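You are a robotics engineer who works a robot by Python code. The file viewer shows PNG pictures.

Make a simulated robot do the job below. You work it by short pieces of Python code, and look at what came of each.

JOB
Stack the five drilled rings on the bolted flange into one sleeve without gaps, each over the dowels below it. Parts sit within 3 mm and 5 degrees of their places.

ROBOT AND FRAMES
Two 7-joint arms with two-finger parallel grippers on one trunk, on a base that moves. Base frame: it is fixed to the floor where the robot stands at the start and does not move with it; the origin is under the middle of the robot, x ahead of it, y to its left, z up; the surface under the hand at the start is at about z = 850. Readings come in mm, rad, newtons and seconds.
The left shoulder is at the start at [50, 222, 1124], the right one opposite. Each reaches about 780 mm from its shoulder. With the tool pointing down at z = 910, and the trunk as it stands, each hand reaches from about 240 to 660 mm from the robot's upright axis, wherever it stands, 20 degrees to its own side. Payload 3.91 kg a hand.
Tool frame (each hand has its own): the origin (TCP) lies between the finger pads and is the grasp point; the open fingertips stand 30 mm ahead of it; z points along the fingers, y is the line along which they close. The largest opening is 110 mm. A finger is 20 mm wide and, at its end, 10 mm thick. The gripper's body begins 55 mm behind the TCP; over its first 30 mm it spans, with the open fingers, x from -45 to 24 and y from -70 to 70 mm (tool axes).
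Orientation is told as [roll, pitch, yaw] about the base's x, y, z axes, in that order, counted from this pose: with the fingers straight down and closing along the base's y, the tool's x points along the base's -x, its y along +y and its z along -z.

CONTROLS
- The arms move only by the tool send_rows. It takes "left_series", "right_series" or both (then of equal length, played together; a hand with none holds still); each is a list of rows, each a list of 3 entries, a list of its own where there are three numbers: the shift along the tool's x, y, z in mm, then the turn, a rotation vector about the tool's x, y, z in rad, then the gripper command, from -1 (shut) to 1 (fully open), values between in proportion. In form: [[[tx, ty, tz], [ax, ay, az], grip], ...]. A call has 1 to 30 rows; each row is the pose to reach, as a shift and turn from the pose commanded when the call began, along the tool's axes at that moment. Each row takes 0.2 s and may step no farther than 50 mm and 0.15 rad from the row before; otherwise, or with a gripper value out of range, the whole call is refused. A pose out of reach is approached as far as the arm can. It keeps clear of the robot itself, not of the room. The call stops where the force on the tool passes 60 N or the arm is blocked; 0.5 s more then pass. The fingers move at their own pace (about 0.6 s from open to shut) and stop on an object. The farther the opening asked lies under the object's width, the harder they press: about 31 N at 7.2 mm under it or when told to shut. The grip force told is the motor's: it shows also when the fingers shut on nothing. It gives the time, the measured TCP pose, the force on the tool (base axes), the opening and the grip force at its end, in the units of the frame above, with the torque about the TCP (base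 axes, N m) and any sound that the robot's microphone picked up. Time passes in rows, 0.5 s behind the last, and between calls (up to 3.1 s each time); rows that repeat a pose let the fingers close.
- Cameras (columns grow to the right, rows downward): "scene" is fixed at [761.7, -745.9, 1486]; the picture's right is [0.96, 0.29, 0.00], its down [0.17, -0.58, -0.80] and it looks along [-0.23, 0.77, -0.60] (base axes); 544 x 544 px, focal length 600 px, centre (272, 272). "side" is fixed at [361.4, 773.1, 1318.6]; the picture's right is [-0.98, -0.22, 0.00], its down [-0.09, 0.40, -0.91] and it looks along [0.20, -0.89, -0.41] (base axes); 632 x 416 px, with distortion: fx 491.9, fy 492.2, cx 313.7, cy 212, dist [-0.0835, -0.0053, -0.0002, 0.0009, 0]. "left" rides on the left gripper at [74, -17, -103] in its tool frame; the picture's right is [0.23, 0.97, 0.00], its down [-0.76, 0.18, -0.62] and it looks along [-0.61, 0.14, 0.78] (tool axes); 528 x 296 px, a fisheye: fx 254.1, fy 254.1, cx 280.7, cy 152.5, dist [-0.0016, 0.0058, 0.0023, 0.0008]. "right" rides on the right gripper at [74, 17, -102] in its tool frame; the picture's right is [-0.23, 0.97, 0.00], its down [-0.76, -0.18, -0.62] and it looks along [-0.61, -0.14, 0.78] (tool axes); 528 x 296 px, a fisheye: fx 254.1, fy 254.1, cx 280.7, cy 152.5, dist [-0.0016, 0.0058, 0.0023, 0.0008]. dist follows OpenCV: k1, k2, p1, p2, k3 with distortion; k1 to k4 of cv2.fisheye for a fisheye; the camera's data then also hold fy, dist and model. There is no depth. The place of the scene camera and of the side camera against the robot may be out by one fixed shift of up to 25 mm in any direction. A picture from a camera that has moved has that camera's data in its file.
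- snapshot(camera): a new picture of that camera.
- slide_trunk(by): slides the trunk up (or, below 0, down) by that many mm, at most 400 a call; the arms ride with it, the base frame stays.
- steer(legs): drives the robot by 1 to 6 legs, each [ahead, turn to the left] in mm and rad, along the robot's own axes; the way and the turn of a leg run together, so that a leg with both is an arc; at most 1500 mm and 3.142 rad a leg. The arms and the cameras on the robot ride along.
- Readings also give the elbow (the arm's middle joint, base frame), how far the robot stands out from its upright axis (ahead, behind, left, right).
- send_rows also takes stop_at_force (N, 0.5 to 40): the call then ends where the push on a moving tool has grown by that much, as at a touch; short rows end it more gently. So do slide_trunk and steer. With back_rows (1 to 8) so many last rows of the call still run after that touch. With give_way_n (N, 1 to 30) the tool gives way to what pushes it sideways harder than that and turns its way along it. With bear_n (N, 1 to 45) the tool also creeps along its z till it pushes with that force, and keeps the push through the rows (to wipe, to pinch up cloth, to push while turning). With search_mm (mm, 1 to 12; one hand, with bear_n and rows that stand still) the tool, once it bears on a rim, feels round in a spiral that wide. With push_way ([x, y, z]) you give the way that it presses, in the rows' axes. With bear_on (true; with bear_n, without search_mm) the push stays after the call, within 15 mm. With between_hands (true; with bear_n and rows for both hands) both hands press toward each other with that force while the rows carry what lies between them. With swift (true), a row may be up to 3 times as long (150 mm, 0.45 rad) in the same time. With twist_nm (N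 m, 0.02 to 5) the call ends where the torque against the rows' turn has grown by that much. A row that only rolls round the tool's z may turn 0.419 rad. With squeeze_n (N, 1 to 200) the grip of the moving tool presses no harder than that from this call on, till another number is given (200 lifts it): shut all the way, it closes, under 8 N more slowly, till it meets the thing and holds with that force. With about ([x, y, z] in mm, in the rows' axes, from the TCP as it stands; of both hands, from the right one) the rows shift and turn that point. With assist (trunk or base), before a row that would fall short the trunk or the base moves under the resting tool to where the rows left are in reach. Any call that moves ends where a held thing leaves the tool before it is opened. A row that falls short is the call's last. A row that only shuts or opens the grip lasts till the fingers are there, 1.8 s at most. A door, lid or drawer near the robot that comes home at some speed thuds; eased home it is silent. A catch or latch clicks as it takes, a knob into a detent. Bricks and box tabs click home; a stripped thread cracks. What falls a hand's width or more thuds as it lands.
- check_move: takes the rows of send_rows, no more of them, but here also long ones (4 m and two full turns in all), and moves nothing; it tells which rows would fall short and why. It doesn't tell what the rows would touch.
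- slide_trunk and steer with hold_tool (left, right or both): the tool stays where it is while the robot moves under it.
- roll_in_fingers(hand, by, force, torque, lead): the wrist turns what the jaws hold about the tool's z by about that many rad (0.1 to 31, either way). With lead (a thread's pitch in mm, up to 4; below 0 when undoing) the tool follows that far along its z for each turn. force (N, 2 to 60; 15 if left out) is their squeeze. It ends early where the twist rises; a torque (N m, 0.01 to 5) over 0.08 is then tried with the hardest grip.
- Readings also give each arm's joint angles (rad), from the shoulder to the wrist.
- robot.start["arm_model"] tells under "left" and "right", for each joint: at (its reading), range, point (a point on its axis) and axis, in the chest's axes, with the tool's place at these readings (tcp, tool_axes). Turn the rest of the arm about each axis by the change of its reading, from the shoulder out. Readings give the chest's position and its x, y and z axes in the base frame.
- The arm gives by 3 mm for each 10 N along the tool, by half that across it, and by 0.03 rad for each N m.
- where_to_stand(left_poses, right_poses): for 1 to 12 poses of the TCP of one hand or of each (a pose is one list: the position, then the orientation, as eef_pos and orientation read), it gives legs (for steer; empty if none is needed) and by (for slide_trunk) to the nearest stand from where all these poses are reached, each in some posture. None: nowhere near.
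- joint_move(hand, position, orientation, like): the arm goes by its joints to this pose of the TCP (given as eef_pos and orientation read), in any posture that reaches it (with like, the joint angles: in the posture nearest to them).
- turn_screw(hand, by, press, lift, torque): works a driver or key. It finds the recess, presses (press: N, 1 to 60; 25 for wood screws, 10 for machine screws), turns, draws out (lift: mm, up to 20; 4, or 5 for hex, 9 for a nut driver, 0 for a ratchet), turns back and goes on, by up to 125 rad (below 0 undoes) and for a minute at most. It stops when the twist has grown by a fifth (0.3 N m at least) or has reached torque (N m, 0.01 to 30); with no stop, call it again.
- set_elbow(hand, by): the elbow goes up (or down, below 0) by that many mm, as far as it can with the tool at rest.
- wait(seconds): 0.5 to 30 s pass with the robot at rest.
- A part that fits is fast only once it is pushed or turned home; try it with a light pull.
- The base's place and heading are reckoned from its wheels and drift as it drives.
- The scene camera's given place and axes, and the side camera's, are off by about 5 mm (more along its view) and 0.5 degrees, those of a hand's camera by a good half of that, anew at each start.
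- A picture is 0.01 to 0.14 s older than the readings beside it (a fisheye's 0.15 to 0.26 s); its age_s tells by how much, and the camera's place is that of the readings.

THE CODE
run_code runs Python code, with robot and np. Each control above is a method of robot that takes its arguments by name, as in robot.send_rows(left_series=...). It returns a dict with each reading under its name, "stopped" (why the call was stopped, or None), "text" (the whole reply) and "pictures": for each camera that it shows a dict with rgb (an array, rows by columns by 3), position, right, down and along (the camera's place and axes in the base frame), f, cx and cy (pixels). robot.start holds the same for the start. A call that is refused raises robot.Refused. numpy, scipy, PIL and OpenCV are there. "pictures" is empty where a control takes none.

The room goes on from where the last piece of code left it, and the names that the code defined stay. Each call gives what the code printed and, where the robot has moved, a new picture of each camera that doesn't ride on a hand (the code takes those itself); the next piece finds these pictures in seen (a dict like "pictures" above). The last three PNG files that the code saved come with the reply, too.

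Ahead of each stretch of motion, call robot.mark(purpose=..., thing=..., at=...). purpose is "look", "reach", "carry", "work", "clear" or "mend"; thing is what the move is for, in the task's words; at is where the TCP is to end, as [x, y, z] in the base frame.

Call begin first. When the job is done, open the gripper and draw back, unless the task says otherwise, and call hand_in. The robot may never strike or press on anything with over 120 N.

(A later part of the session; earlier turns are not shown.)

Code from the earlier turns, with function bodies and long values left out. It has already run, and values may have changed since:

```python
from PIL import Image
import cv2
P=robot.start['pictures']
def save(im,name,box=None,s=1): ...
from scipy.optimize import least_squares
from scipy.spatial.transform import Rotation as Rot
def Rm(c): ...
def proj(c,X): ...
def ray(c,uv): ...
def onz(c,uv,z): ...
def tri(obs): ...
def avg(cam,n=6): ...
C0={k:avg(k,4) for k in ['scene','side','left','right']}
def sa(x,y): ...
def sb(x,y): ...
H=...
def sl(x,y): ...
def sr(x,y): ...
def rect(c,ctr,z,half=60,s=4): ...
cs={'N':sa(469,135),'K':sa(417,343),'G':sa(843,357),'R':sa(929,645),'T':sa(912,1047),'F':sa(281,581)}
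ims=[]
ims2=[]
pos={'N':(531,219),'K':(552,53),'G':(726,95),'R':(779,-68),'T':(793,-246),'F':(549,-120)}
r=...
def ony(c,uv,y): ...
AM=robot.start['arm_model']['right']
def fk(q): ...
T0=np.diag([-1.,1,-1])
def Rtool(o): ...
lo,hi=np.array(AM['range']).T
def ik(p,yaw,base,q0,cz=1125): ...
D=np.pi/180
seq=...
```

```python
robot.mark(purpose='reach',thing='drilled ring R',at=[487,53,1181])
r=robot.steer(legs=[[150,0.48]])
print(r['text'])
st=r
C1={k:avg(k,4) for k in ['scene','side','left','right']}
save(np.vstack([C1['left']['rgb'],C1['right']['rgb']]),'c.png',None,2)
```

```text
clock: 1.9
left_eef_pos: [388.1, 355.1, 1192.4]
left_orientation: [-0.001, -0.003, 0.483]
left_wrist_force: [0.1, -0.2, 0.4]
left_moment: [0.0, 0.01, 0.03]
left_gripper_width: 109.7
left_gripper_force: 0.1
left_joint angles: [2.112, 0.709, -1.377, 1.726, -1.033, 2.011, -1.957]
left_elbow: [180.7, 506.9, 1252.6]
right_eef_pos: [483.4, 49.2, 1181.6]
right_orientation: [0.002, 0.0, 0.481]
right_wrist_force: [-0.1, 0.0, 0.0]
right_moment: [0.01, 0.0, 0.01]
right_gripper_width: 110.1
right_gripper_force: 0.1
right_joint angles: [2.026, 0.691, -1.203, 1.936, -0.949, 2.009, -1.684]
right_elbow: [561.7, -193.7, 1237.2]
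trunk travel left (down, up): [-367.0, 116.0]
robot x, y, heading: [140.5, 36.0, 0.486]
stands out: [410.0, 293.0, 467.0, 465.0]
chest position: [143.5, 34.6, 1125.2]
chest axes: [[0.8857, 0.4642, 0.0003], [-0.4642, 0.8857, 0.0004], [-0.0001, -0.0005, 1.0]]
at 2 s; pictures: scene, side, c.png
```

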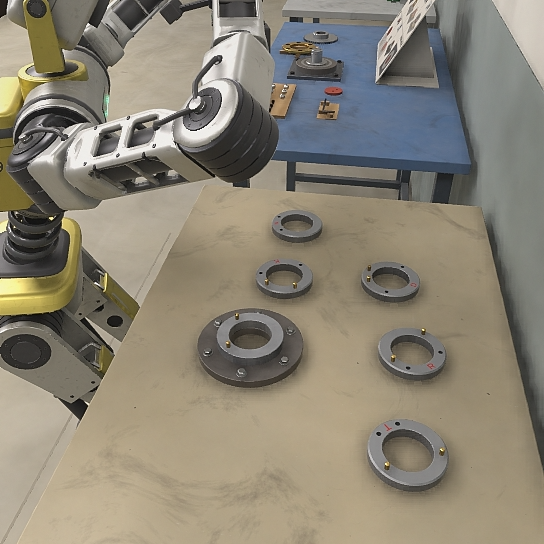

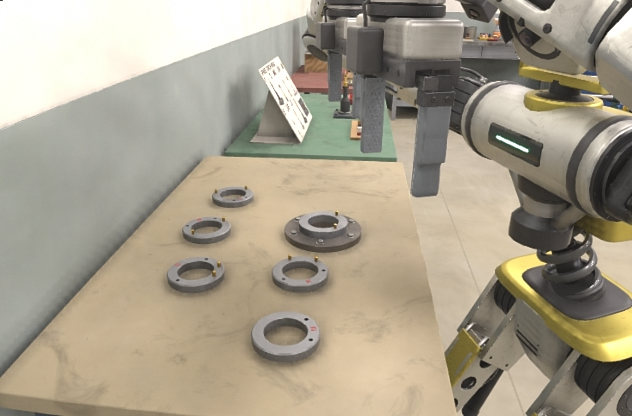

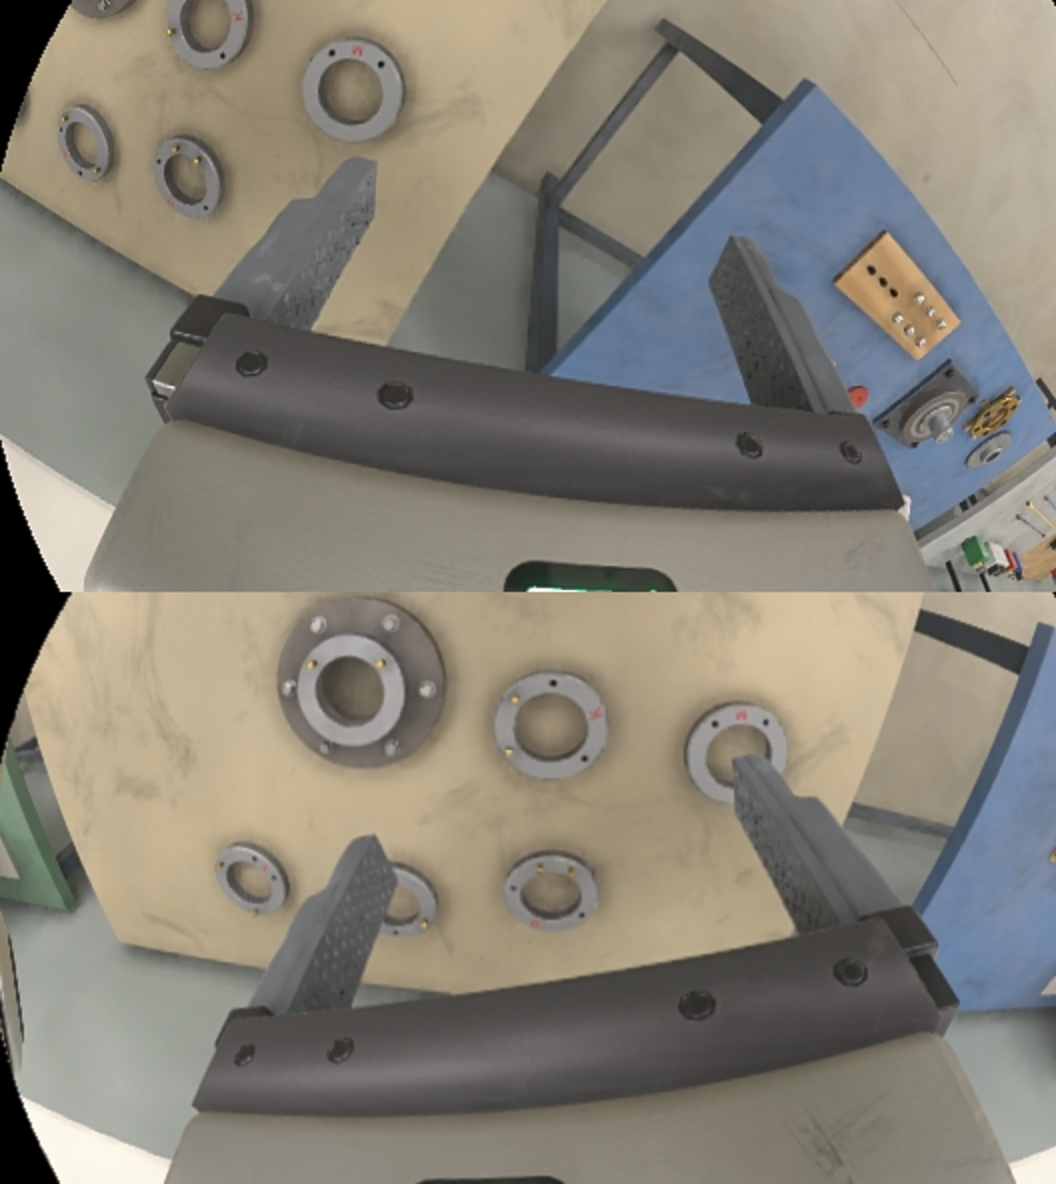

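```python
def h2(x,y): return np.array([x/2-.5,y/2-.5])
def h3(x,y): return np.array([x/2-.5,(y-592)/2-.5])
def dark(c,uv,w=2.2):
    g=c['rgb'].astype(float).mean(2); uv=np.array(uv,float)
    for it in range(4):
        x0,y0=np.round(uv).astype(int); n=int(w+2)
        ys,xs=np.mgrid[y0-n:y0+n+1,x0-n:x0+n+1]; p=g[ys,xs]; d=np.hypot(xs-uv[0],ys-uv[1])
        bg=np.percentile(p[d<w+1],70); mn=p[d<w].min()
        W=np.clip(bg-.25*(bg-mn)-p,0,None)*np.clip(w+.5-d,0,1)
        uv=np.array([(W*xs).sum(),(W*ys).sum()])/W.sum()
    return uv
obs=[]
for k,(a,b) in H.items():
    obs+= [('scene',k,dark(C1['scene'],sa(*a))),('side',k,dark(C1['side'],sb(*b),1.6))]
for k,p in {'N1':(381,64),'N2':(332,52),'K2':(233,50),'G1':(159,161),'G2':(206,208)}.items(): obs.append(('left',k,dark(C1['left'],h2(*p),1.8)))
for k,p in {'N1':(766,722),'N2':(718,722),'K1':(553,683),'K2':(584,758),'G1':(514,888),'G2':(582,915),'T2':(254,858),'T1':(234,851)}.items(): obs.append(('right',k,dark(C1['right'],h3(*p),1.8)))
def adj(c,e):
    c=dict(c); R=Rm(c); R2=Rot.from_rotvec(e[3:6]).as_matrix()@R
    c['position']=c['position']+R.T@e[:3]; c['right'],c['down'],c['along']=R2; return c
names=list(H); cams=['scene','side','left','right']
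def unp(x):
    E={k:x[6*i:6*i+6] for i,k in enumerate(cams)}; sh=x[24:27]; z=x[27]
    C={k:adj(C1[k],E[k]) for k in cams}
    for k in cams[:2]: C[k]['position']=C[k]['position']+sh
    return E,sh,C,{k:np.r_[x[28+2*i:30+2*i],z] for i,k in enumerate(names)}
def f(x):
    E,sh,C,X=unp(x)
    r=[(proj(C[c],X[k])[0]-uv)/.25 for c,k,uv in obs]
    for k in cams:
        s=1 if k in cams[:2] else .55
        r.append(E[k]/(s*np.array([4,4,7,.007,.007,.007])))
    r.append(sh/15); return np.concatenate(r)
x0=np.r_[np.zeros(27),866,np.concatenate([onz(C1['scene'],sa(*H[k][0]),869)[0,:2] for k in names])]
s=least_squares(f,x0); E,sh,CC,X=unp(s.x)
print(np.abs(s.fun).max(),s.cost,sh); 
for k in cams: print(k,E[k][:3],E[k][3:]/D)
for k in names: print(k,X[k])
for k in 'NKGRT': print(k,np.linalg.norm(X[k+'1']-X[k+'2']))
for k,uv in cs.items(): print(k,onz(CC['scene'],uv,X['N1'][2]+(16 if k=='F' else 0)))
```

```text
18.10469512659739 775.972234235552 [ -6.83  -2.21 -14.04]
scene [-21.9    1.29   9.12] [-1.39 -1.62  0.66]
side [-21.44  -1.72  -1.91] [-0.2  -1.2   0.72]
left [-1.08  6.22 -7.18] [-1.27 -0.87  0.43]
right [-0.54 -6.    6.58] [-0.09 -1.21  1.1 ]
N1 [483.6  236.87 871.01]
N2 [500.51 192.51 871.01]
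K1 [504.11  51.61 871.01]
K2 [561.04  98.28 871.01]
G1 [714.97  65.16 871.01]
G2 [731.98 142.93 871.01]
R1 [ 765.72 -106.37  871.01]
R2 [807.81 -59.66 871.01]
T1 [ 741.22 -236.74  871.01]
T2 [ 760.78 -212.54  871.01]
N 47.47629196946802
K 73.61376264937914
G 79.60912003706888
R 62.872642573168044
T 31.116312864629904
N [[523.14 227.13 871.01]]
K [[542.96  54.1  871.01]]
G [[717.41  99.4  871.01]]
R [[768.1  -70.13 871.01]]
T [[ 778.76 -251.84  871.01]]
F [[ 538.71 -124.4   887.01]]
at 2 s; pictures: none, as the robot has not moved
```

```python
s=least_squares(f,x0,loss='cauchy',f_scale=2); E,sh,CC,X=unp(s.x)
for c,k,uv in obs: print(c,k,uv,proj(CC[c],X[k])[0]-uv)
save(C1['left']['rgb'],'a.png',(0,0,220,120),5)
save(C1['right']['rgb'],'b.png',(100,0,400,180),4)
```

```text
scene N1 [278.63 216.18] [-0.02  0.02]
side N1 [310.38 339.44] [-0.07 -0.09]
scene N2 [280.76 229.24] [0.02 0.01]
side N2 [305.88 318.77] [0.02 0.08]
scene K1 [260.23 272.54] [0.01 0.  ]
side K1 [323.15 269.91] [-0.03  0.01]
scene K2 [300.02 264.4 ] [-0.03  0.02]
side K2 [283.13 278.54] [ 0.12 -0.01]
scene G1 [386.11 291.42] [-0.06 -0.09]
side G1 [206.   258.57] [-0.2  -0.04]
scene G2 [402.05 266.43] [0.04 0.03]
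side G2 [177.23 279.64] [0.05 0.07]
scene R1 [407.53 367.57] [ 0.07 -0.01]
side R1 [214.61 218.  ] [0.11 0.05]
scene R2 [439.91 351.81] [ 0.07 -0.  ]
side R2 [187.02 225.09] [0.1  0.08]
scene T1 [378.25 433.36] [-0.1   0.05]
side T1 [245.58 196.68] [-0.14  0.07]
scene T2 [396.95 423.15] [-0.   -0.04]
side T2 [233.48 199.96] [ 0.02 -0.25]
left N1 [189.99  31.78] [ 0.1 -0.1]
left N2 [165.54  26.  ] [-0.07 -0.09]
left K2 [119.12  26.57] [-8.29  0.71]
left G1 [78.97 80.29] [ 0.08 -0.11]
left G2 [102.48 103.47] [-0.05  0.07]
right N1 [382.42  64.82] [0.03 0.05]
right N2 [356.97  65.6 ] [0.04 0.08]
right K1 [276.21  45.07] [-0.   -0.05]
right K2 [291.84  82.85] [-0.01 -0.06]
right G1 [256.21 147.68] [-0.12 -0.03]
right G2 [290.45 161.15] [ 0.01 -0.07]
right T2 [126.75 132.97] [9.76 9.07]
right T1 [115.14 126.47] [11.65  6.26]
at 2 s; pictures: a.png, b.png
```

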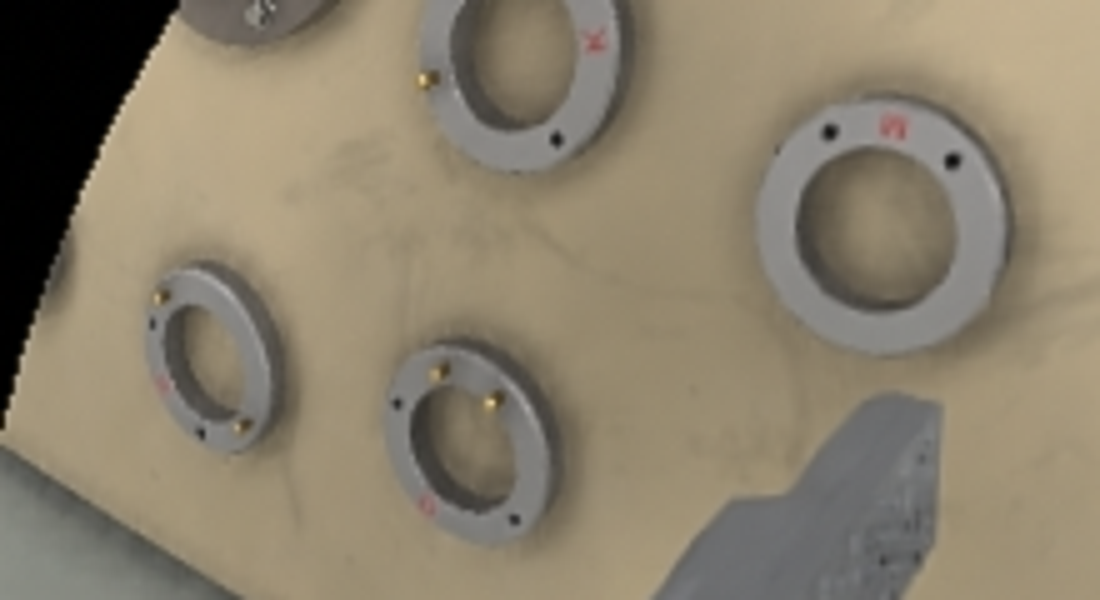

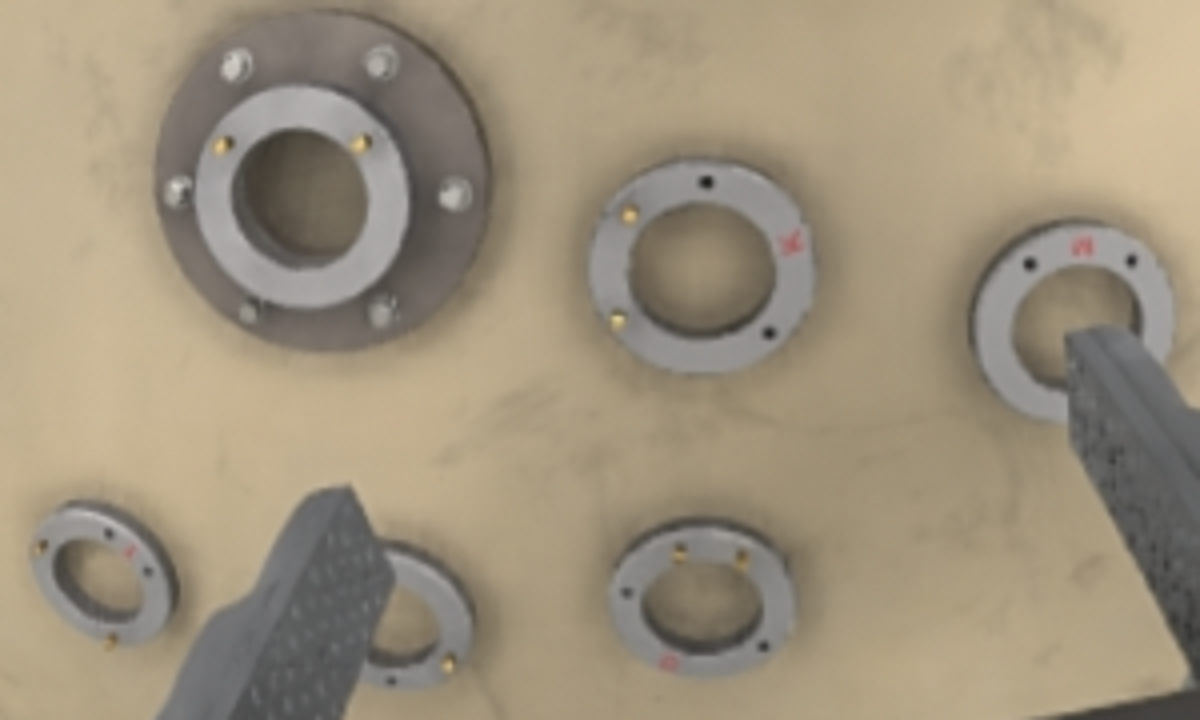

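```python
obs=[o for o in obs if (o[0],o[1]) not in [('left','K2'),('right','T1'),('right','T2')]]
for c,k in [('left','K2'),('right','T1'),('right','T2'),('left','R1'),('left','R2'),('right','R2')]:
    obs.append((c,k,dark(C1[c],proj(CC[c],X[k])[0],1.5)))
s=least_squares(f,s.x,loss='cauchy',f_scale=2); E,sh,CC,X=unp(s.x)
print(np.abs(s.fun).max(),s.cost,sh); 
for k in cams: print(k,E[k][:3],E[k][3:]/D)
for k in names: print(k,X[k])
for k in 'NKGRT': print(k,np.linalg.norm(X[k+'1']-X[k+'2']))
ctr={}
for k,uv in cs.items(): ctr[k]=onz(CC['scene'],uv,X['N1'][2]+(16 if k=='F' else 0))[0]; print(k,ctr[k])
def pose(r): return np.array(r['right_eef_pos'],float),Rtool(r['right_orientation'])
def mkrows(p0,R0,way,grip,vmax=38,wmax=.13,nmin=2):
    """way: list of (pos,yaw); smooth spline with eased ends; grip: value or (from,to)"""
    from scipy.interpolate import PchipInterpolator
    y0=Rot.from_matrix(R0@T0).as_euler('xyz')
    W=np.array([np.r_[p0,y0]]+[np.r_[p,(o if np.ndim(o) else [0,0,o])] for p,o in way])
    seg=np.maximum(np.linalg.norm(np.diff(W[:,:3],axis=0),axis=1)/vmax,np.linalg.norm(np.diff(W[:,3:],axis=0),axis=1)/wmax)+1e-6
    u=np.r_[0,np.cumsum(seg)]; sp=PchipInterpolator(u,W); uu=np.linspace(0,u[-1],600); Q=sp(uu)
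    ds=np.maximum(np.linalg.norm(np.diff(Q[:,:3],axis=0),axis=1)/vmax,np.linalg.norm(np.diff(Q[:,3:],axis=0),axis=1)/wmax)+1e-12
    S=np.r_[0,np.cumsum(ds)]
    n=nmin
    while True:
        i=np.arange(n); w=np.minimum(1,np.minimum((i+1)/2.,(n-i)/3.))
        if w.sum()>=S[-1]: break
        n+=1
    Q=sp(np.interp(np.cumsum(w)/w.sum()*S[-1],S,uu)); rows=[]
    for j,q in enumerate(Q):
        g=grip if np.ndim(grip)==0 else grip[0]+(grip[1]-grip[0])*(j+1)/n
        rows.append([(R0.T@(q[:3]-p0)).tolist(),Rot.from_matrix(R0.T@Rtool(q[3:])).as_rotvec().tolist(),float(g)])
    return rows
def brief(r):
    print('stopped:',r['stopped'],'| t',r['clock'],'pos',r['right_eef_pos'],'ori',r['right_orientation'],'F',r['right_wrist_force'],'M',r['right_moment'],'w',r['right_gripper_width'],r['right_gripper_force'],'q',r['right_joint angles'],'elbow',r['right_elbow'],'chest',r['chest position'])
    ex=[k for k in r if k not in robot.start]
    for k in ex: print(k,r[k])
def go(way,grip,check=False,kw={},**k):
    global st
    rows=mkrows(*pose(st),way,grip,**k)
    if check: print(len(rows),robot.check_move(right_series=rows)['text']); return
    st=robot.send_rows(right_series=rows,**kw); brief(st); return st
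go([([*ctr['R'][:2],945],12*D)],1,check=True)
```

```text
0.9408784198275271 4.943801086082083 [ 3.95  4.68 -4.2 ]
scene [-0.21 -2.77 -4.14] [-0.3  -0.22  0.1 ]
side [-0.58  3.05  4.95] [ 0.15 -0.01  0.28]
left [-0.04  0.41 -0.58] [ 0.08 -0.12  0.12]
right [-0.12 -0.43  0.17] [-0.09  0.02 -0.15]
N1 [491.1  238.35 866.08]
N2 [508.22 193.58 866.08]
K1 [512.03  50.   866.08]
K2 [572.    93.12 866.08]
G1 [727.65  60.51 866.08]
G2 [745.02 138.92 866.08]
R1 [ 781.38 -105.92  866.08]
R2 [823.51 -59.75 866.08]
T1 [ 758.22 -233.55  866.08]
T2 [ 779.18 -210.11  866.08]
N 47.92877632742675
K 73.86458879189846
G 80.31789439858389
R 62.50034022373005
T 31.443470763872092
N [532.03 223.4  866.08]
K [553.09  54.19 866.08]
G [729.85  97.17 866.08]
R [783.47 -69.52 866.08]
T [ 797.05 -250.25  866.08]
F [ 549.84 -121.81  882.08]
13 every row is in reach
at 2 s; pictures: scene, side
```

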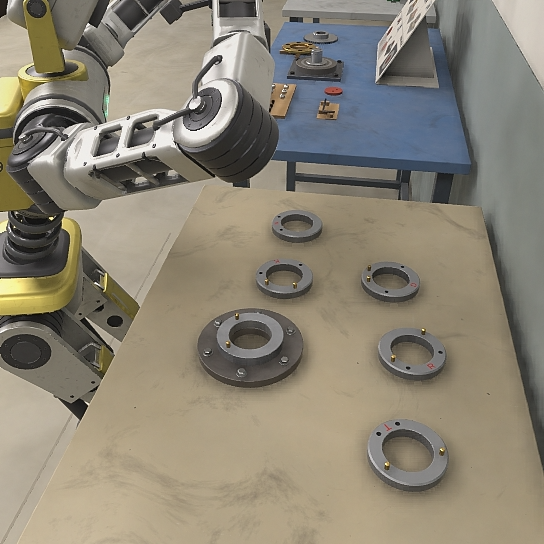

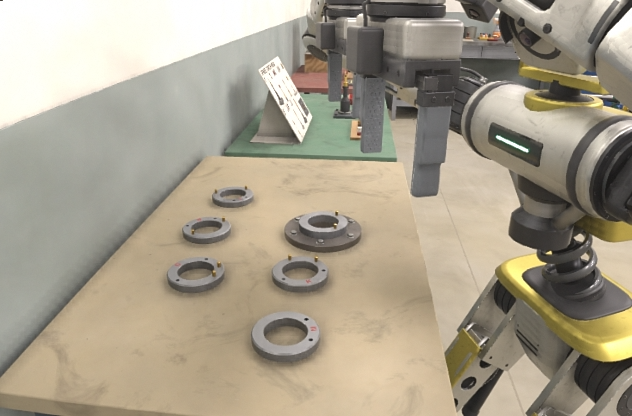

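```python
robot.mark(purpose='reach',thing='drilled ring R',at=[783.5,-69.5,883])
go([([740,-52,1020],15*D),([*ctr['R'][:2],935],12*D)],1)
HP=[]  # hand pictures with their readings
def hand(tag,n=4):
    c=avg('right',n); c['st']={k:v for k,v in st.items() if k!='pictures'}; c['tag']=tag; HP.append(c); return c
c=hand('preR'); save(c['rgb'],'a.png',None,2.4); print(c['sd'])
p,R=pose(st); print(R.T@(c['position']-p),Rm(c)@R)
```

```text
stopped: None | t 5.0 pos [782.3, -68.2, 932.8] ori [-0.002, -0.001, 0.212] F [-0.5, 0.4, -1.3] M [-0.01, 0.0, 0.0] w 110.1 0.0 q [1.679, 0.953, -1.754, 1.257, -1.484, 1.501, -2.574] elbow [566.3, -253.2, 1140.8] chest [142.6, 34.9, 1124.2]
right joints allow a turn about the tool's z of [5.585, -0.349]
3.0271968334567965
[  72.96   15.83 -102.1 ] [[-0.23  0.97 -0.  ]
 [-0.76 -0.18 -0.62]
 [-0.61 -0.14  0.78]]
at 5 s; pictures: scene, side, a.png
```

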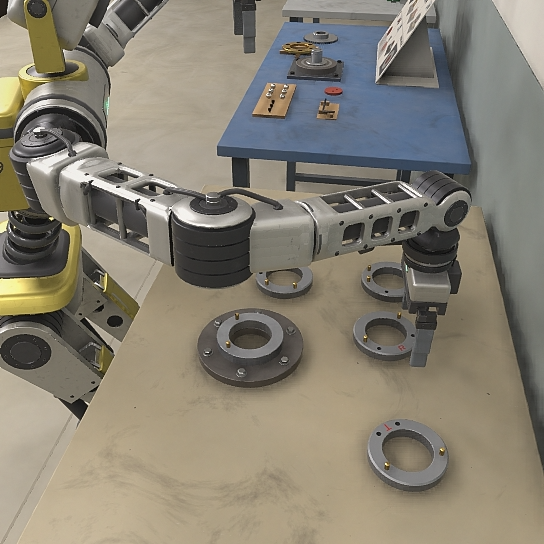

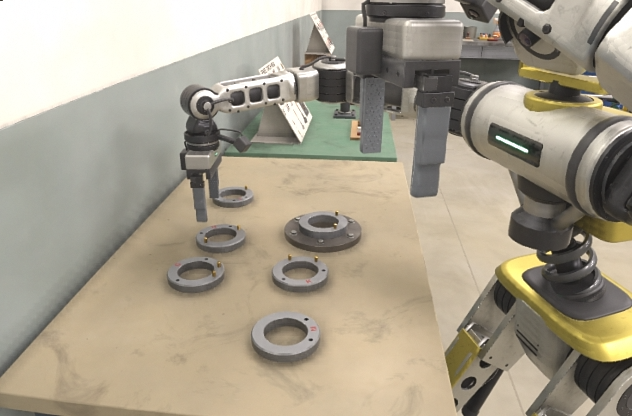

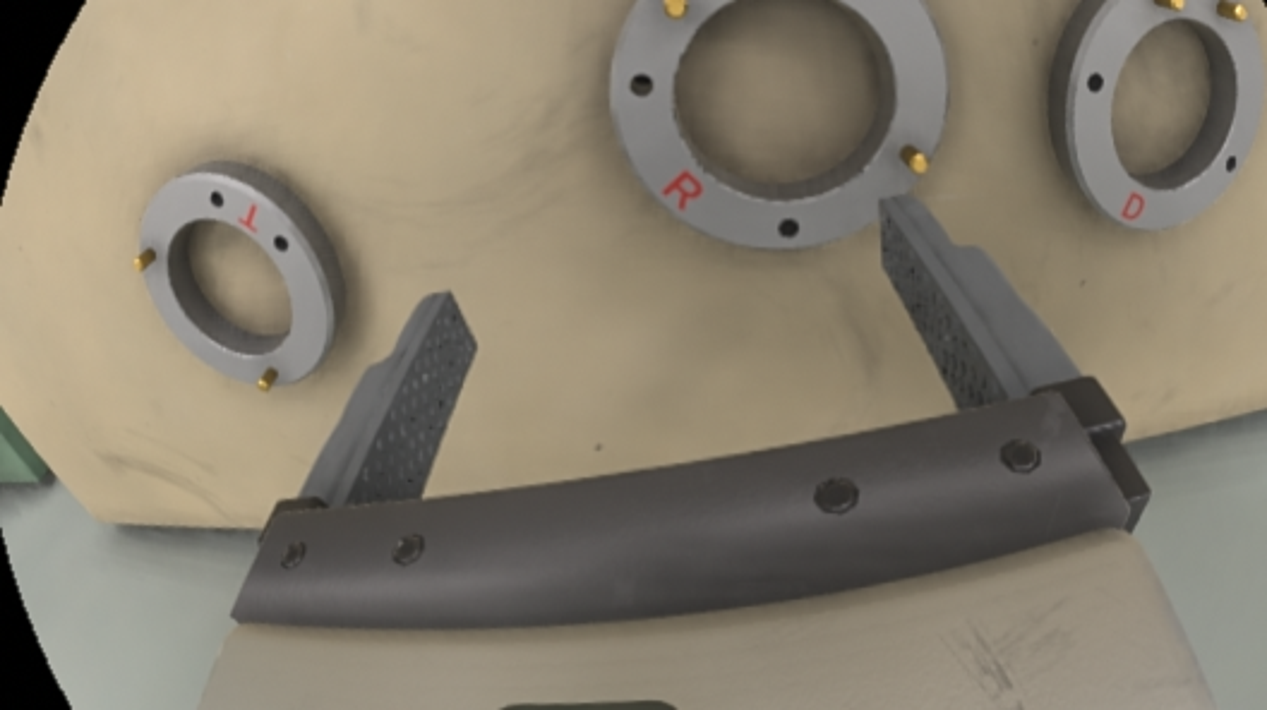

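```python
def fix(cam,n=3):
    c=avg(cam,n); d=dict(CC[cam]); d['rgb']=c['rgb']; return d
S2=fix('scene'); D2=fix('side')
for k in names:
    try:
        u=proj(S2,X[k])[0]; v=proj(D2,X[k])[0]; print(k,dark(S2,u)-u,dark(D2,v,1.6)-v)
    except Exception as e: print(k,e)
c=HP[-1]; ca=adj(c,E['right'])
def h4(x,y): return np.array([x/2.4-.5,y/2.4-.5])
pk={'R1':(641,84),'R2':(789,228),'T1':(217,199),'T2':(281,243),'G1':(1095,82),'G2':(1231,163)}
for k,p in pk.items():
    uv=dark(c,h4(*p),6 if k[0]=='R' else 4); print(k,uv,onz(ca,uv,866)[0],X[k])
print(robot.snapshot(camera='right')['text'])
save(np.hstack([rect(ca,[735,-45],866,80,3),rect(S2,[735,-45],866,80,3),rect(D2,[735,-45],866,80,3)]),'a.png')
save(S2['rgb'],'b.png',(340,240,470,390),6)
```

```text
N1 [-0.26 -3.73] [0.1  0.07]
N2 [1.12 2.96] [-0.03 -0.08]
K1 [0.04 0.12] [ 0.01 -0.01]
K2 [0.22 1.07] [-0.06  0.01]
G1 [0.11 0.1 ] [0.19 0.06]
G2 [0.4  0.07] [-0.05 -0.06]
R1 [ 0.29 -4.12] [1.55 2.66]
R2 [ 0.7  -0.19] [-0.39  3.47]
T1 [ 0.11 -0.05] [ 0.14 -0.1 ]
T2 [-0.06  0.05] [0.02 0.25]
R1 [266.94  34.73] [742.88 -77.6  866.  ] [ 781.38 -105.92  866.08]
R2 [328.24  94.64] [787.84 -34.49 866.  ] [823.51 -59.75 866.08]
T1 [89.89 82.58] [ 762.48 -230.79  866.  ] [ 758.22 -233.55  866.08]
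T2 [116.59 100.99] [ 783.24 -207.77  866.  ] [ 779.18 -210.11  866.08]
G1 [455.96  34.  ] [730.74  62.91 866.  ] [727.65  60.51 866.08]
G2 [512.55  67.74] [747.76 141.09 866.  ] [745.02 138.92 866.08]
taken
at 5 s; pictures: a.png, b.png
```

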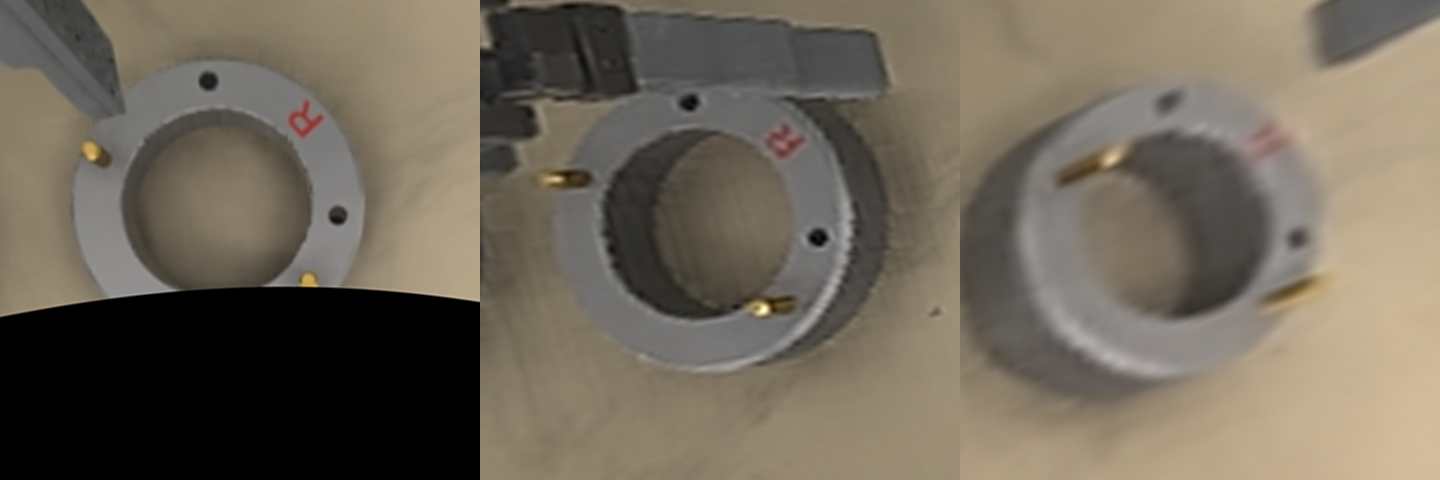

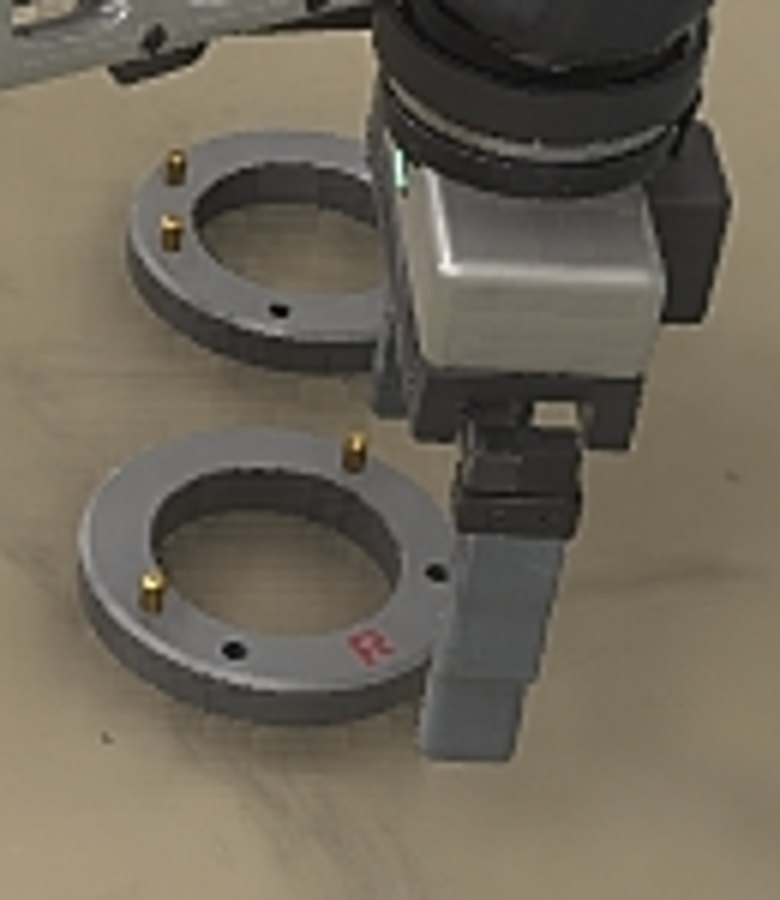

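```python
c=HP[-1]; p,R=pose(st)
RT=np.mean([Rm(c)@R, Rm(P['right'])@Rtool(robot.start['right_orientation']), Rm(C1['right'])@Rtool([0.002,0,0.481])],0)
CT=dict(c); CT['position']=np.array([74.,17,-102]); CT['right'],CT['down'],CT['along']=RT
print(np.round(RT,4).tolist())
def overlay(c,pts,box,s,name=None,col=(0,255,0),rad=1):
    I=np.array(Image.fromarray(c['rgb']).crop(box).resize((int((box[2]-box[0])*s),int((box[3]-box[1])*s)),Image.BICUBIC))
    if len(pts):
      for u in proj(c,pts):
        cv2.circle(I,(int(round((u[0]+.5-box[0])*s-.5)),int(round((u[1]+.5-box[1])*s-.5))),rad,col,-1)
    if name: Image.fromarray(I).save(name)
    return I
pts=[[x,y,z] for x in(-10,10) for y in (-55,55) for z in (30,20,10,0,-10,-20,-30)]+[[10,-65,30],[10,65,30]]
a=overlay(CT,pts,(120,105,220,215),7,rad=2); b=overlay(CT,pts,(350,70,450,180),7,rad=2)
save(np.hstack([a,b]),'a.png')
from scipy.ndimage import map_coordinates, gaussian_filter1d
def circ(cx,cy,z,r,a): return np.c_[cx+r*np.cos(a),cy+r*np.sin(a),np.full(len(a),z)]
def polar(c,cx,cy,z,r0=25,r1=56,dr=.1,na=360):
    a=np.arange(na)*2*np.pi/na; rr=np.arange(r0,r1,dr)
    Pn=np.stack([circ(cx,cy,z,r,a) for r in rr]); uv=proj(c,Pn.reshape(-1,3)).reshape(len(rr),na,2).astype(np.float32)
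    return cv2.remap(c['rgb'],uv[...,0],uv[...,1],cv2.INTER_CUBIC),rr,a
I,rr,a=polar(ca,747.3,-37.6,866,na=1080); save(I,'b.png')
```

```text
[[-0.2275, 0.9738, -0.0001], [-0.7616, -0.178, -0.6231], [-0.6068, -0.1417, 0.7821]]
at 5 s; pictures: a.png, b.png
```

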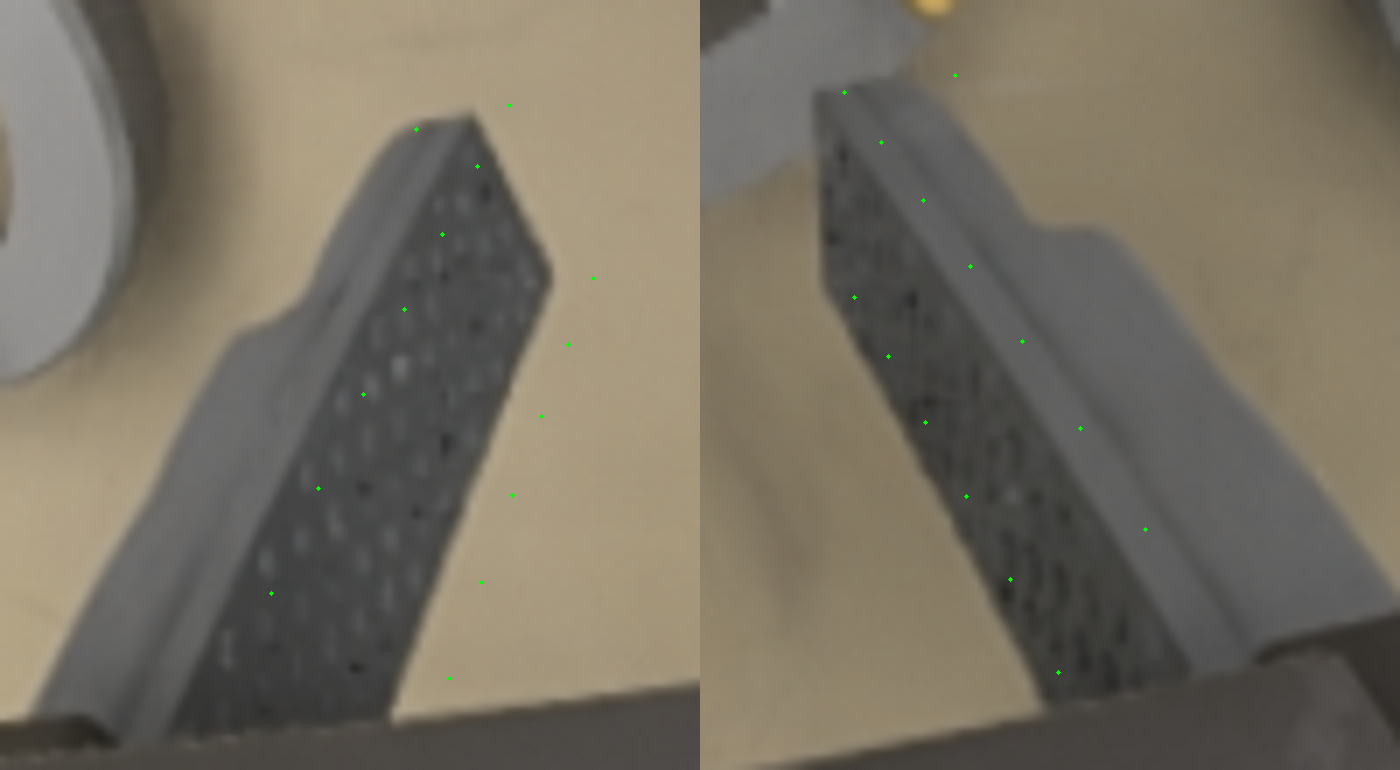

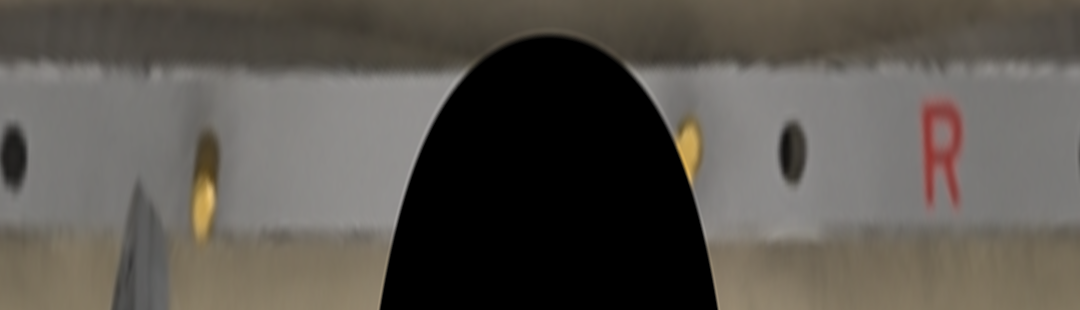

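```python
fa=lambda x,y:np.array([120+x/7-.5,105+y/7-.5]); fb=lambda x,y:np.array([350+(x-700)/7-.5,70+y/7-.5])
FC=[((1,-1),fa(473,112),fa(165,735)),((-1,-1),fa(554,278),fa(391,715)),((1,1),fb(815,92),fb(1200,678)),((-1,1),fb(824,285),fb(1046,708))]
def fres(e,hw,zt,ho):
    c=adj(CT,e); r=[]
    for (sx,sy),tip,ed in FC:
        r+=list((proj(c,[sx*hw,sy*ho,zt])[0]-tip)/.5)
        u=proj(c,[[sx*hw,sy*ho,z] for z in np.arange(-60,-20,.5)]); i=min(np.argmin(np.linalg.norm(u-ed,axis=1)),len(u)-2); t=u[i+1]-u[i]; t/=np.linalg.norm(t)
        r.append((t[0]*(ed-u[i])[1]-t[1]*(ed-u[i])[0])/.5)
    return np.r_[r,(hw-10)/.7,(zt-30)/.7,(ho-55)/.3,e/np.array([2,2,3.5,.004,.004,.004])]
s=least_squares(lambda x:fres(x[:6],*x[6:]),np.r_[np.zeros(6),10,30,55]); print(s.x[:3],s.x[3:6]/D,s.x[6:],s.fun)
EH=s.x[:6]; CTa=adj(CT,EH); print(CTa['position'])
def handcam(c,p=None,R=None):
    if p is None: p,R=pose(c['st'])
    d=dict(c); d['position']=p+R@CTa['position']; d['right'],d['down'],d['along']=Rm(CTa)@R.T; return d
ca=handcam(HP[-1])
for k,p_ in pk.items():
    uv=dark(c,h4(*p_),6 if k[0]=='R' else 4); print(k,uv,onz(ca,uv,866)[0],X[k])
```

```text
[2.71 0.06 1.37] [-0.04 -0.16 -0.15] [ 9.55 29.96 55.04] [-0.08 -0.23 -0.2   0.33 -0.24  0.36 -0.39 -0.54  0.53  0.48  0.99 -0.67 -0.65 -0.06  0.13  1.35  0.03  0.39 -0.18 -0.69 -0.66]
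[  72.51   19.43 -100.97]
R1 [266.94  34.73] [742.67 -73.52 866.  ] [ 781.38 -105.92  866.08]
R2 [328.24  94.64] [787.39 -30.51 866.  ] [823.51 -59.75 866.08]
T1 [89.89 82.58] [ 762.4  -225.79  866.  ] [ 758.22 -233.55  866.08]
T2 [116.59 100.99] [ 783.01 -202.89  866.  ] [ 779.18 -210.11  866.08]
G1 [455.96  34.  ] [730.37  66.49 866.  ] [727.65  60.51 866.08]
G2 [512.55  67.74] [747.21 144.57 866.  ] [745.02 138.92 866.08]
at 5 s; pictures: none, as the robot has not moved
```

```python
def edges(c,cx,cy,z,r,w=2.0,na=180,thr=4,sig=4):
    I,rr,a=polar(dict(c,rgb=c['rgb'].astype(np.float32)),cx,cy,z,r-w-1.5,r+w+1.5,.1,na)
    Y=I.mean(2); Cc=I[...,0]-I[...,2]
    G=np.hypot(gaussian_filter1d(Y,sig,axis=0,order=1),1.5*gaussian_filter1d(Cc,sig,axis=0,order=1))*10
    G=G[15:-15]; r2=rr[15:-15]; i=G.argmax(0); g=G.max(0)
    Pn=np.c_[cx+r2[i]*np.cos(a),cy+r2[i]*np.sin(a),np.full(na,z)]; uv=proj(c,Pn); h,wd=c['rgb'].shape[:2]
    ok=(g>thr)&(i>0)&(i<len(r2)-1)&(uv[:,0]>4)&(uv[:,1]>4)&(uv[:,0]<wd-5)&(uv[:,1]<h-5)
    return Pn[ok],uv[ok],a[ok]
def fitc(c,cx,cy,z,r,fixr=False,ws=(3,1.5,1.2),mask=None):
    for w in ws:
        Pn,uv,a=edges(c,cx,cy,z,r,w)
        if mask is not None: m=mask(Pn,uv,a); Pn,uv,a=Pn[m],uv[m],a[m]
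        r0=r
        s=least_squares(lambda x:np.r_[np.hypot(Pn[:,0]-x[0],Pn[:,1]-x[1])-(r0 if fixr else x[2])],[cx,cy,r],loss='cauchy',f_scale=.2)
        cx,cy,r=s.x
    inl=np.abs(s.fun)<.4
    return np.array([cx,cy,r]),int(inl.sum()),round(float(np.std(s.fun[inl])),2),uv[inl]
for nm,(x,y) in {'R':(747,-33.6),'T':(801,-243),'G':(732.5,103)}.items():
    print(nm,fitc(ca,x,y,866,31.7)[:3],fitc(ca,x,y,866,48.3)[:3])
```

```text
R (array([746.58, -33.37,  31.61]), 132, 0.17) (array([746.33, -34.15,  48.18]), 81, 0.2)
T (array([ 799.99, -238.73,   31.38]), 159, 0.17) (array([ 800.52, -239.32,   47.34]), 114, 0.19)
G (array([731.78, 106.39,  31.47]), 173, 0.16) (array([731.58, 105.12,  49.01]), 69, 0.14)
at 5 s; pictures: none, as the robot has not moved
```

```python
aa=np.arange(0,360,6)*D
a=overlay(ca,np.vstack([circ(800,-238.7,866,31.5,aa),circ(800,-238.7,850,31.5,aa),circ(800,-238.7,850,48.5,aa),circ(800,-238.7,866,48.5,aa)]),(50,60,155,170),7)
b=overlay(ca,np.vstack([circ(731.8,106.4,866,31.5,aa),circ(731.8,106.4,850,31.5,aa),circ(731.8,106.4,850,48.5,aa),circ(731.8,106.4,866,48.5,aa)]),(428,0,528,110),7)
save(np.hstack([a,b]),'a.png')
```

```text
at 5 s; pictures: a.png
```

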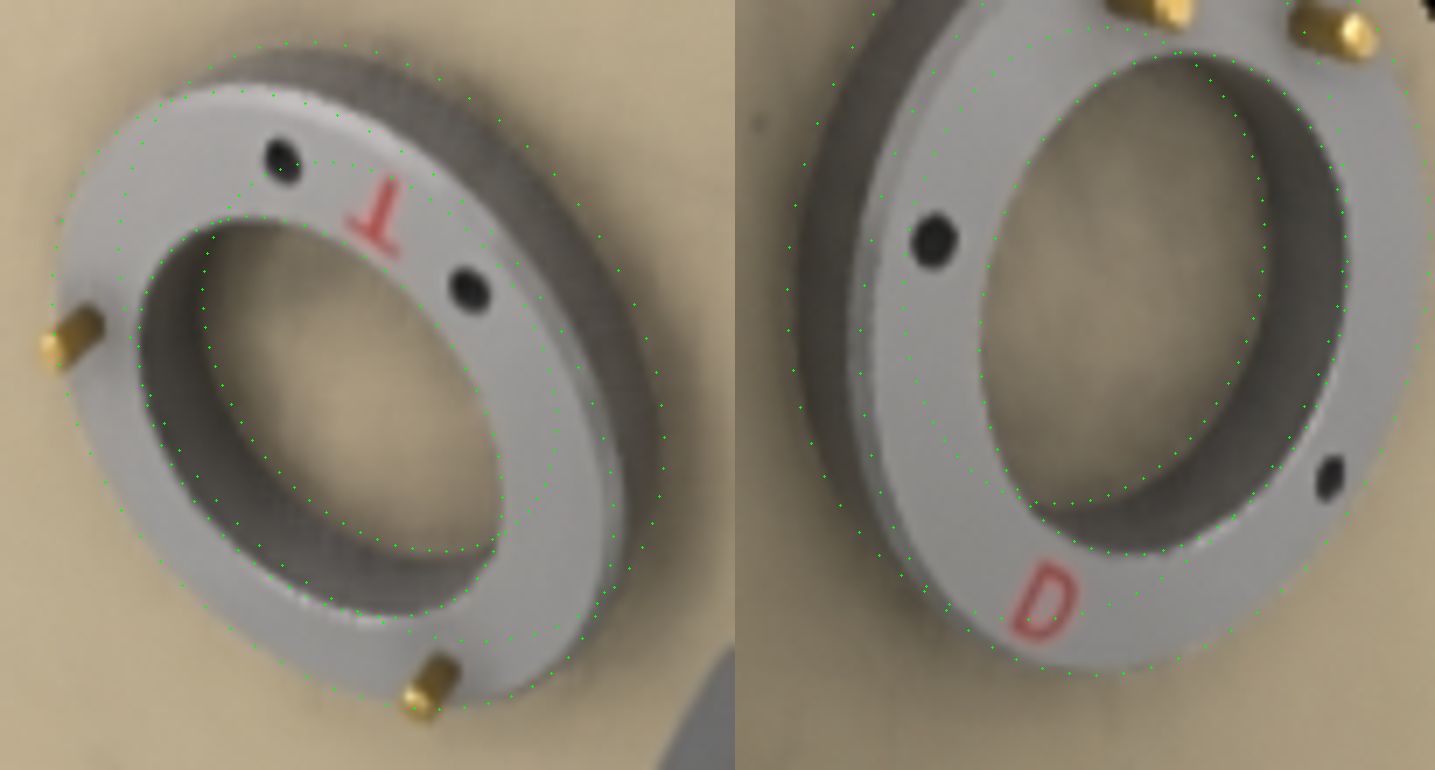

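```python
robot.mark(purpose='reach',thing='drilled ring R',at=[746.6,-33.5,883.5])
go([([747.5,-34.3,914],12*D),([746.6,-33.5,883.5],12*D)],1,vmax=18)
c=hand('atR'); ca=handcam(c); save(c['rgb'],'a.png',None,2.4)
print(fitc(ca,746.6,-33.5,866,31.6)[:3],fitc(ca,746.6,-33.5,866,48.3)[:3])
p,R=pose(st); print(R.T@(c['position']-p))
```

```text
stopped: None | t 6.6 pos [747.8, -33.8, 893.6] ori [0.021, -0.008, 0.214] F [-0.8, -6.2, 18.9] M [0.86, 0.37, 0.15] w 108.9 0.2 q [1.6, 0.955, -1.752, 1.414, -1.515, 1.4, -2.419] elbow [563.5, -253.5, 1127.5] chest [141.6, 34.8, 1124.4]
right joints allow a turn about the tool's z of [5.411, -0.524]
(array([748.82, -34.06,  32.34]), 25, 0.17) (array([742.65, -31.02,  47.46]), 22, 0.15)
[  74.27   16.35 -103.68]
at 7 s; pictures: scene, side, a.png
```

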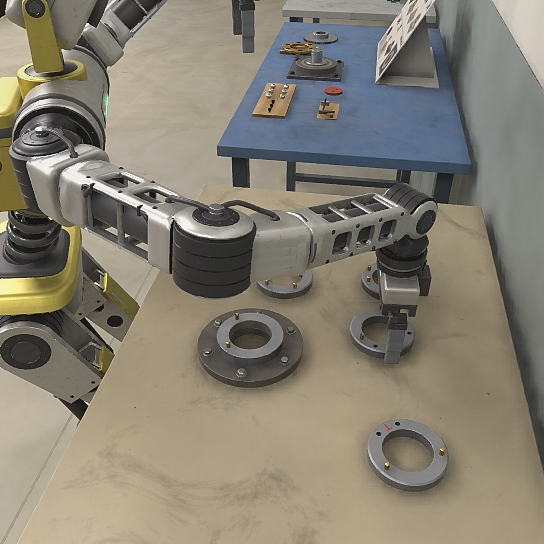

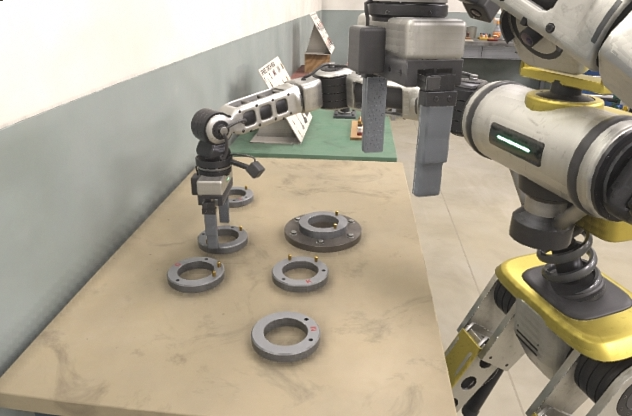

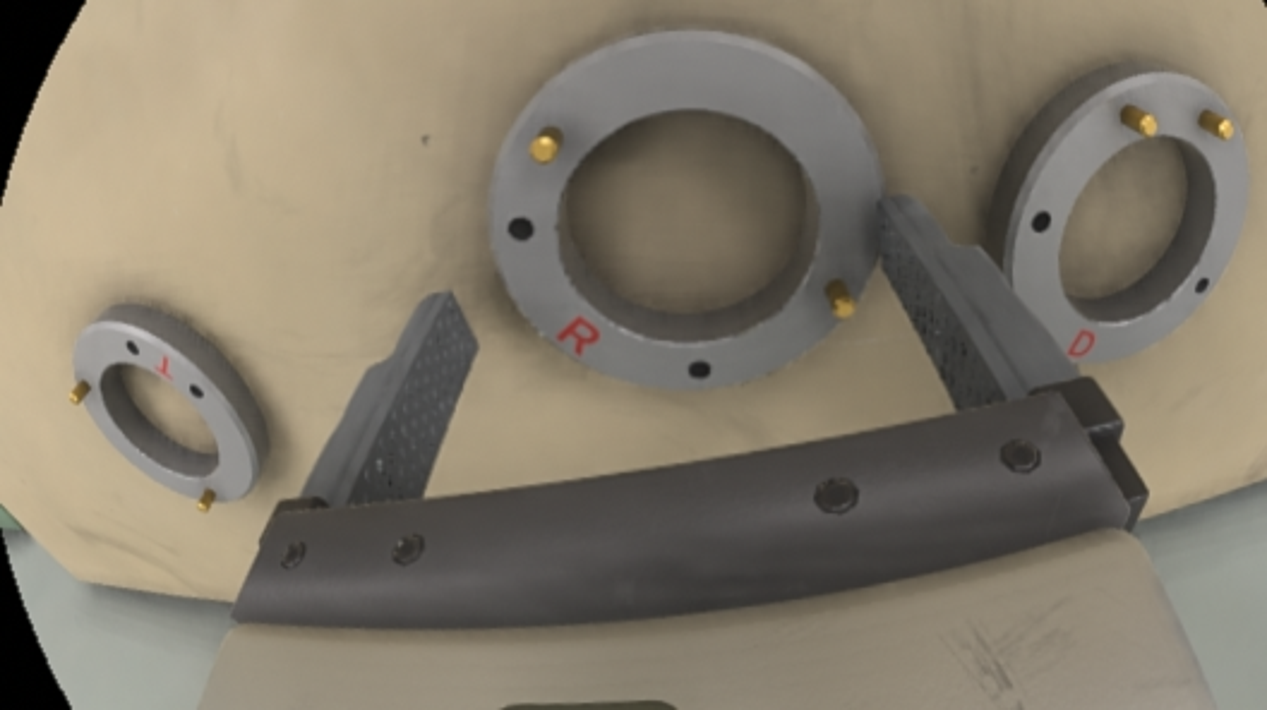

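```python
pp=onz(ca,[h4(693,109),h4(690,341),h4(558,225),h4(820,225)],866); print(pp)
m=pp.mean(0); print(fitc(ca,m[0],m[1],866,31.6,ws=(5,3,1.5,1.2))[:3])
pk2={'R1':(521,228),'R2':(700,369),'T1':(133,347),'T2':(196,391),'G1':(1041,221),'G2':(1202,286)}
for k,p_ in pk2.items():
    uv=dark(c,h4(*p_),7 if k[0]=='R' else 4); print(k,uv,onz(ca,uv,866)[0],X[k])
print([p+R@np.array([x,y,30]) for x in (-10,10) for y in (-54.5,54.5)])
S3=fix('scene');D3=fix('side')
save(np.hstack([S2['rgb'][290:380,335:445],S3['rgb'][290:380,335:445]]),'a.png',None,6)
save(np.hstack([D2['rgb'][190:270,170:270],D3['rgb'][190:270,170:270]]),'b.png',None,6)
```

```text
[[705.6  -25.79 866.  ]
 [766.69 -26.63 866.  ]
 [732.06 -57.17 866.  ]
 [733.52   4.25 866.  ]]
(array([736.46, -26.67,  30.87]), 161, 0.17)
R1 [216.69  94.91] [732.51 -66.05 866.  ] [ 781.38 -105.92  866.08]
R2 [291.15 153.75] [776.6  -23.93 866.  ] [823.51 -59.75 866.08]
T1 [ 54.74 144.55] [ 760.   -217.91  866.  ] [ 758.22 -233.55  866.08]
T2 [ 81.31 162.72] [ 780.1  -196.02  866.  ] [ 779.18 -210.11  866.08]
G1 [433.55  92.02] [730.03  66.34 866.  ] [727.65  60.51 866.08]
G2 [500.49 118.46] [747.02 144.76 866.  ] [745.02 138.92 866.08]
[array([769.25, -84.25, 862.54]), array([746.09,  22.23, 864.83]), array([749.71, -88.5 , 862.38]), array([726.55,  17.99, 864.67])]
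at 7 s; pictures: a.png, b.png
```

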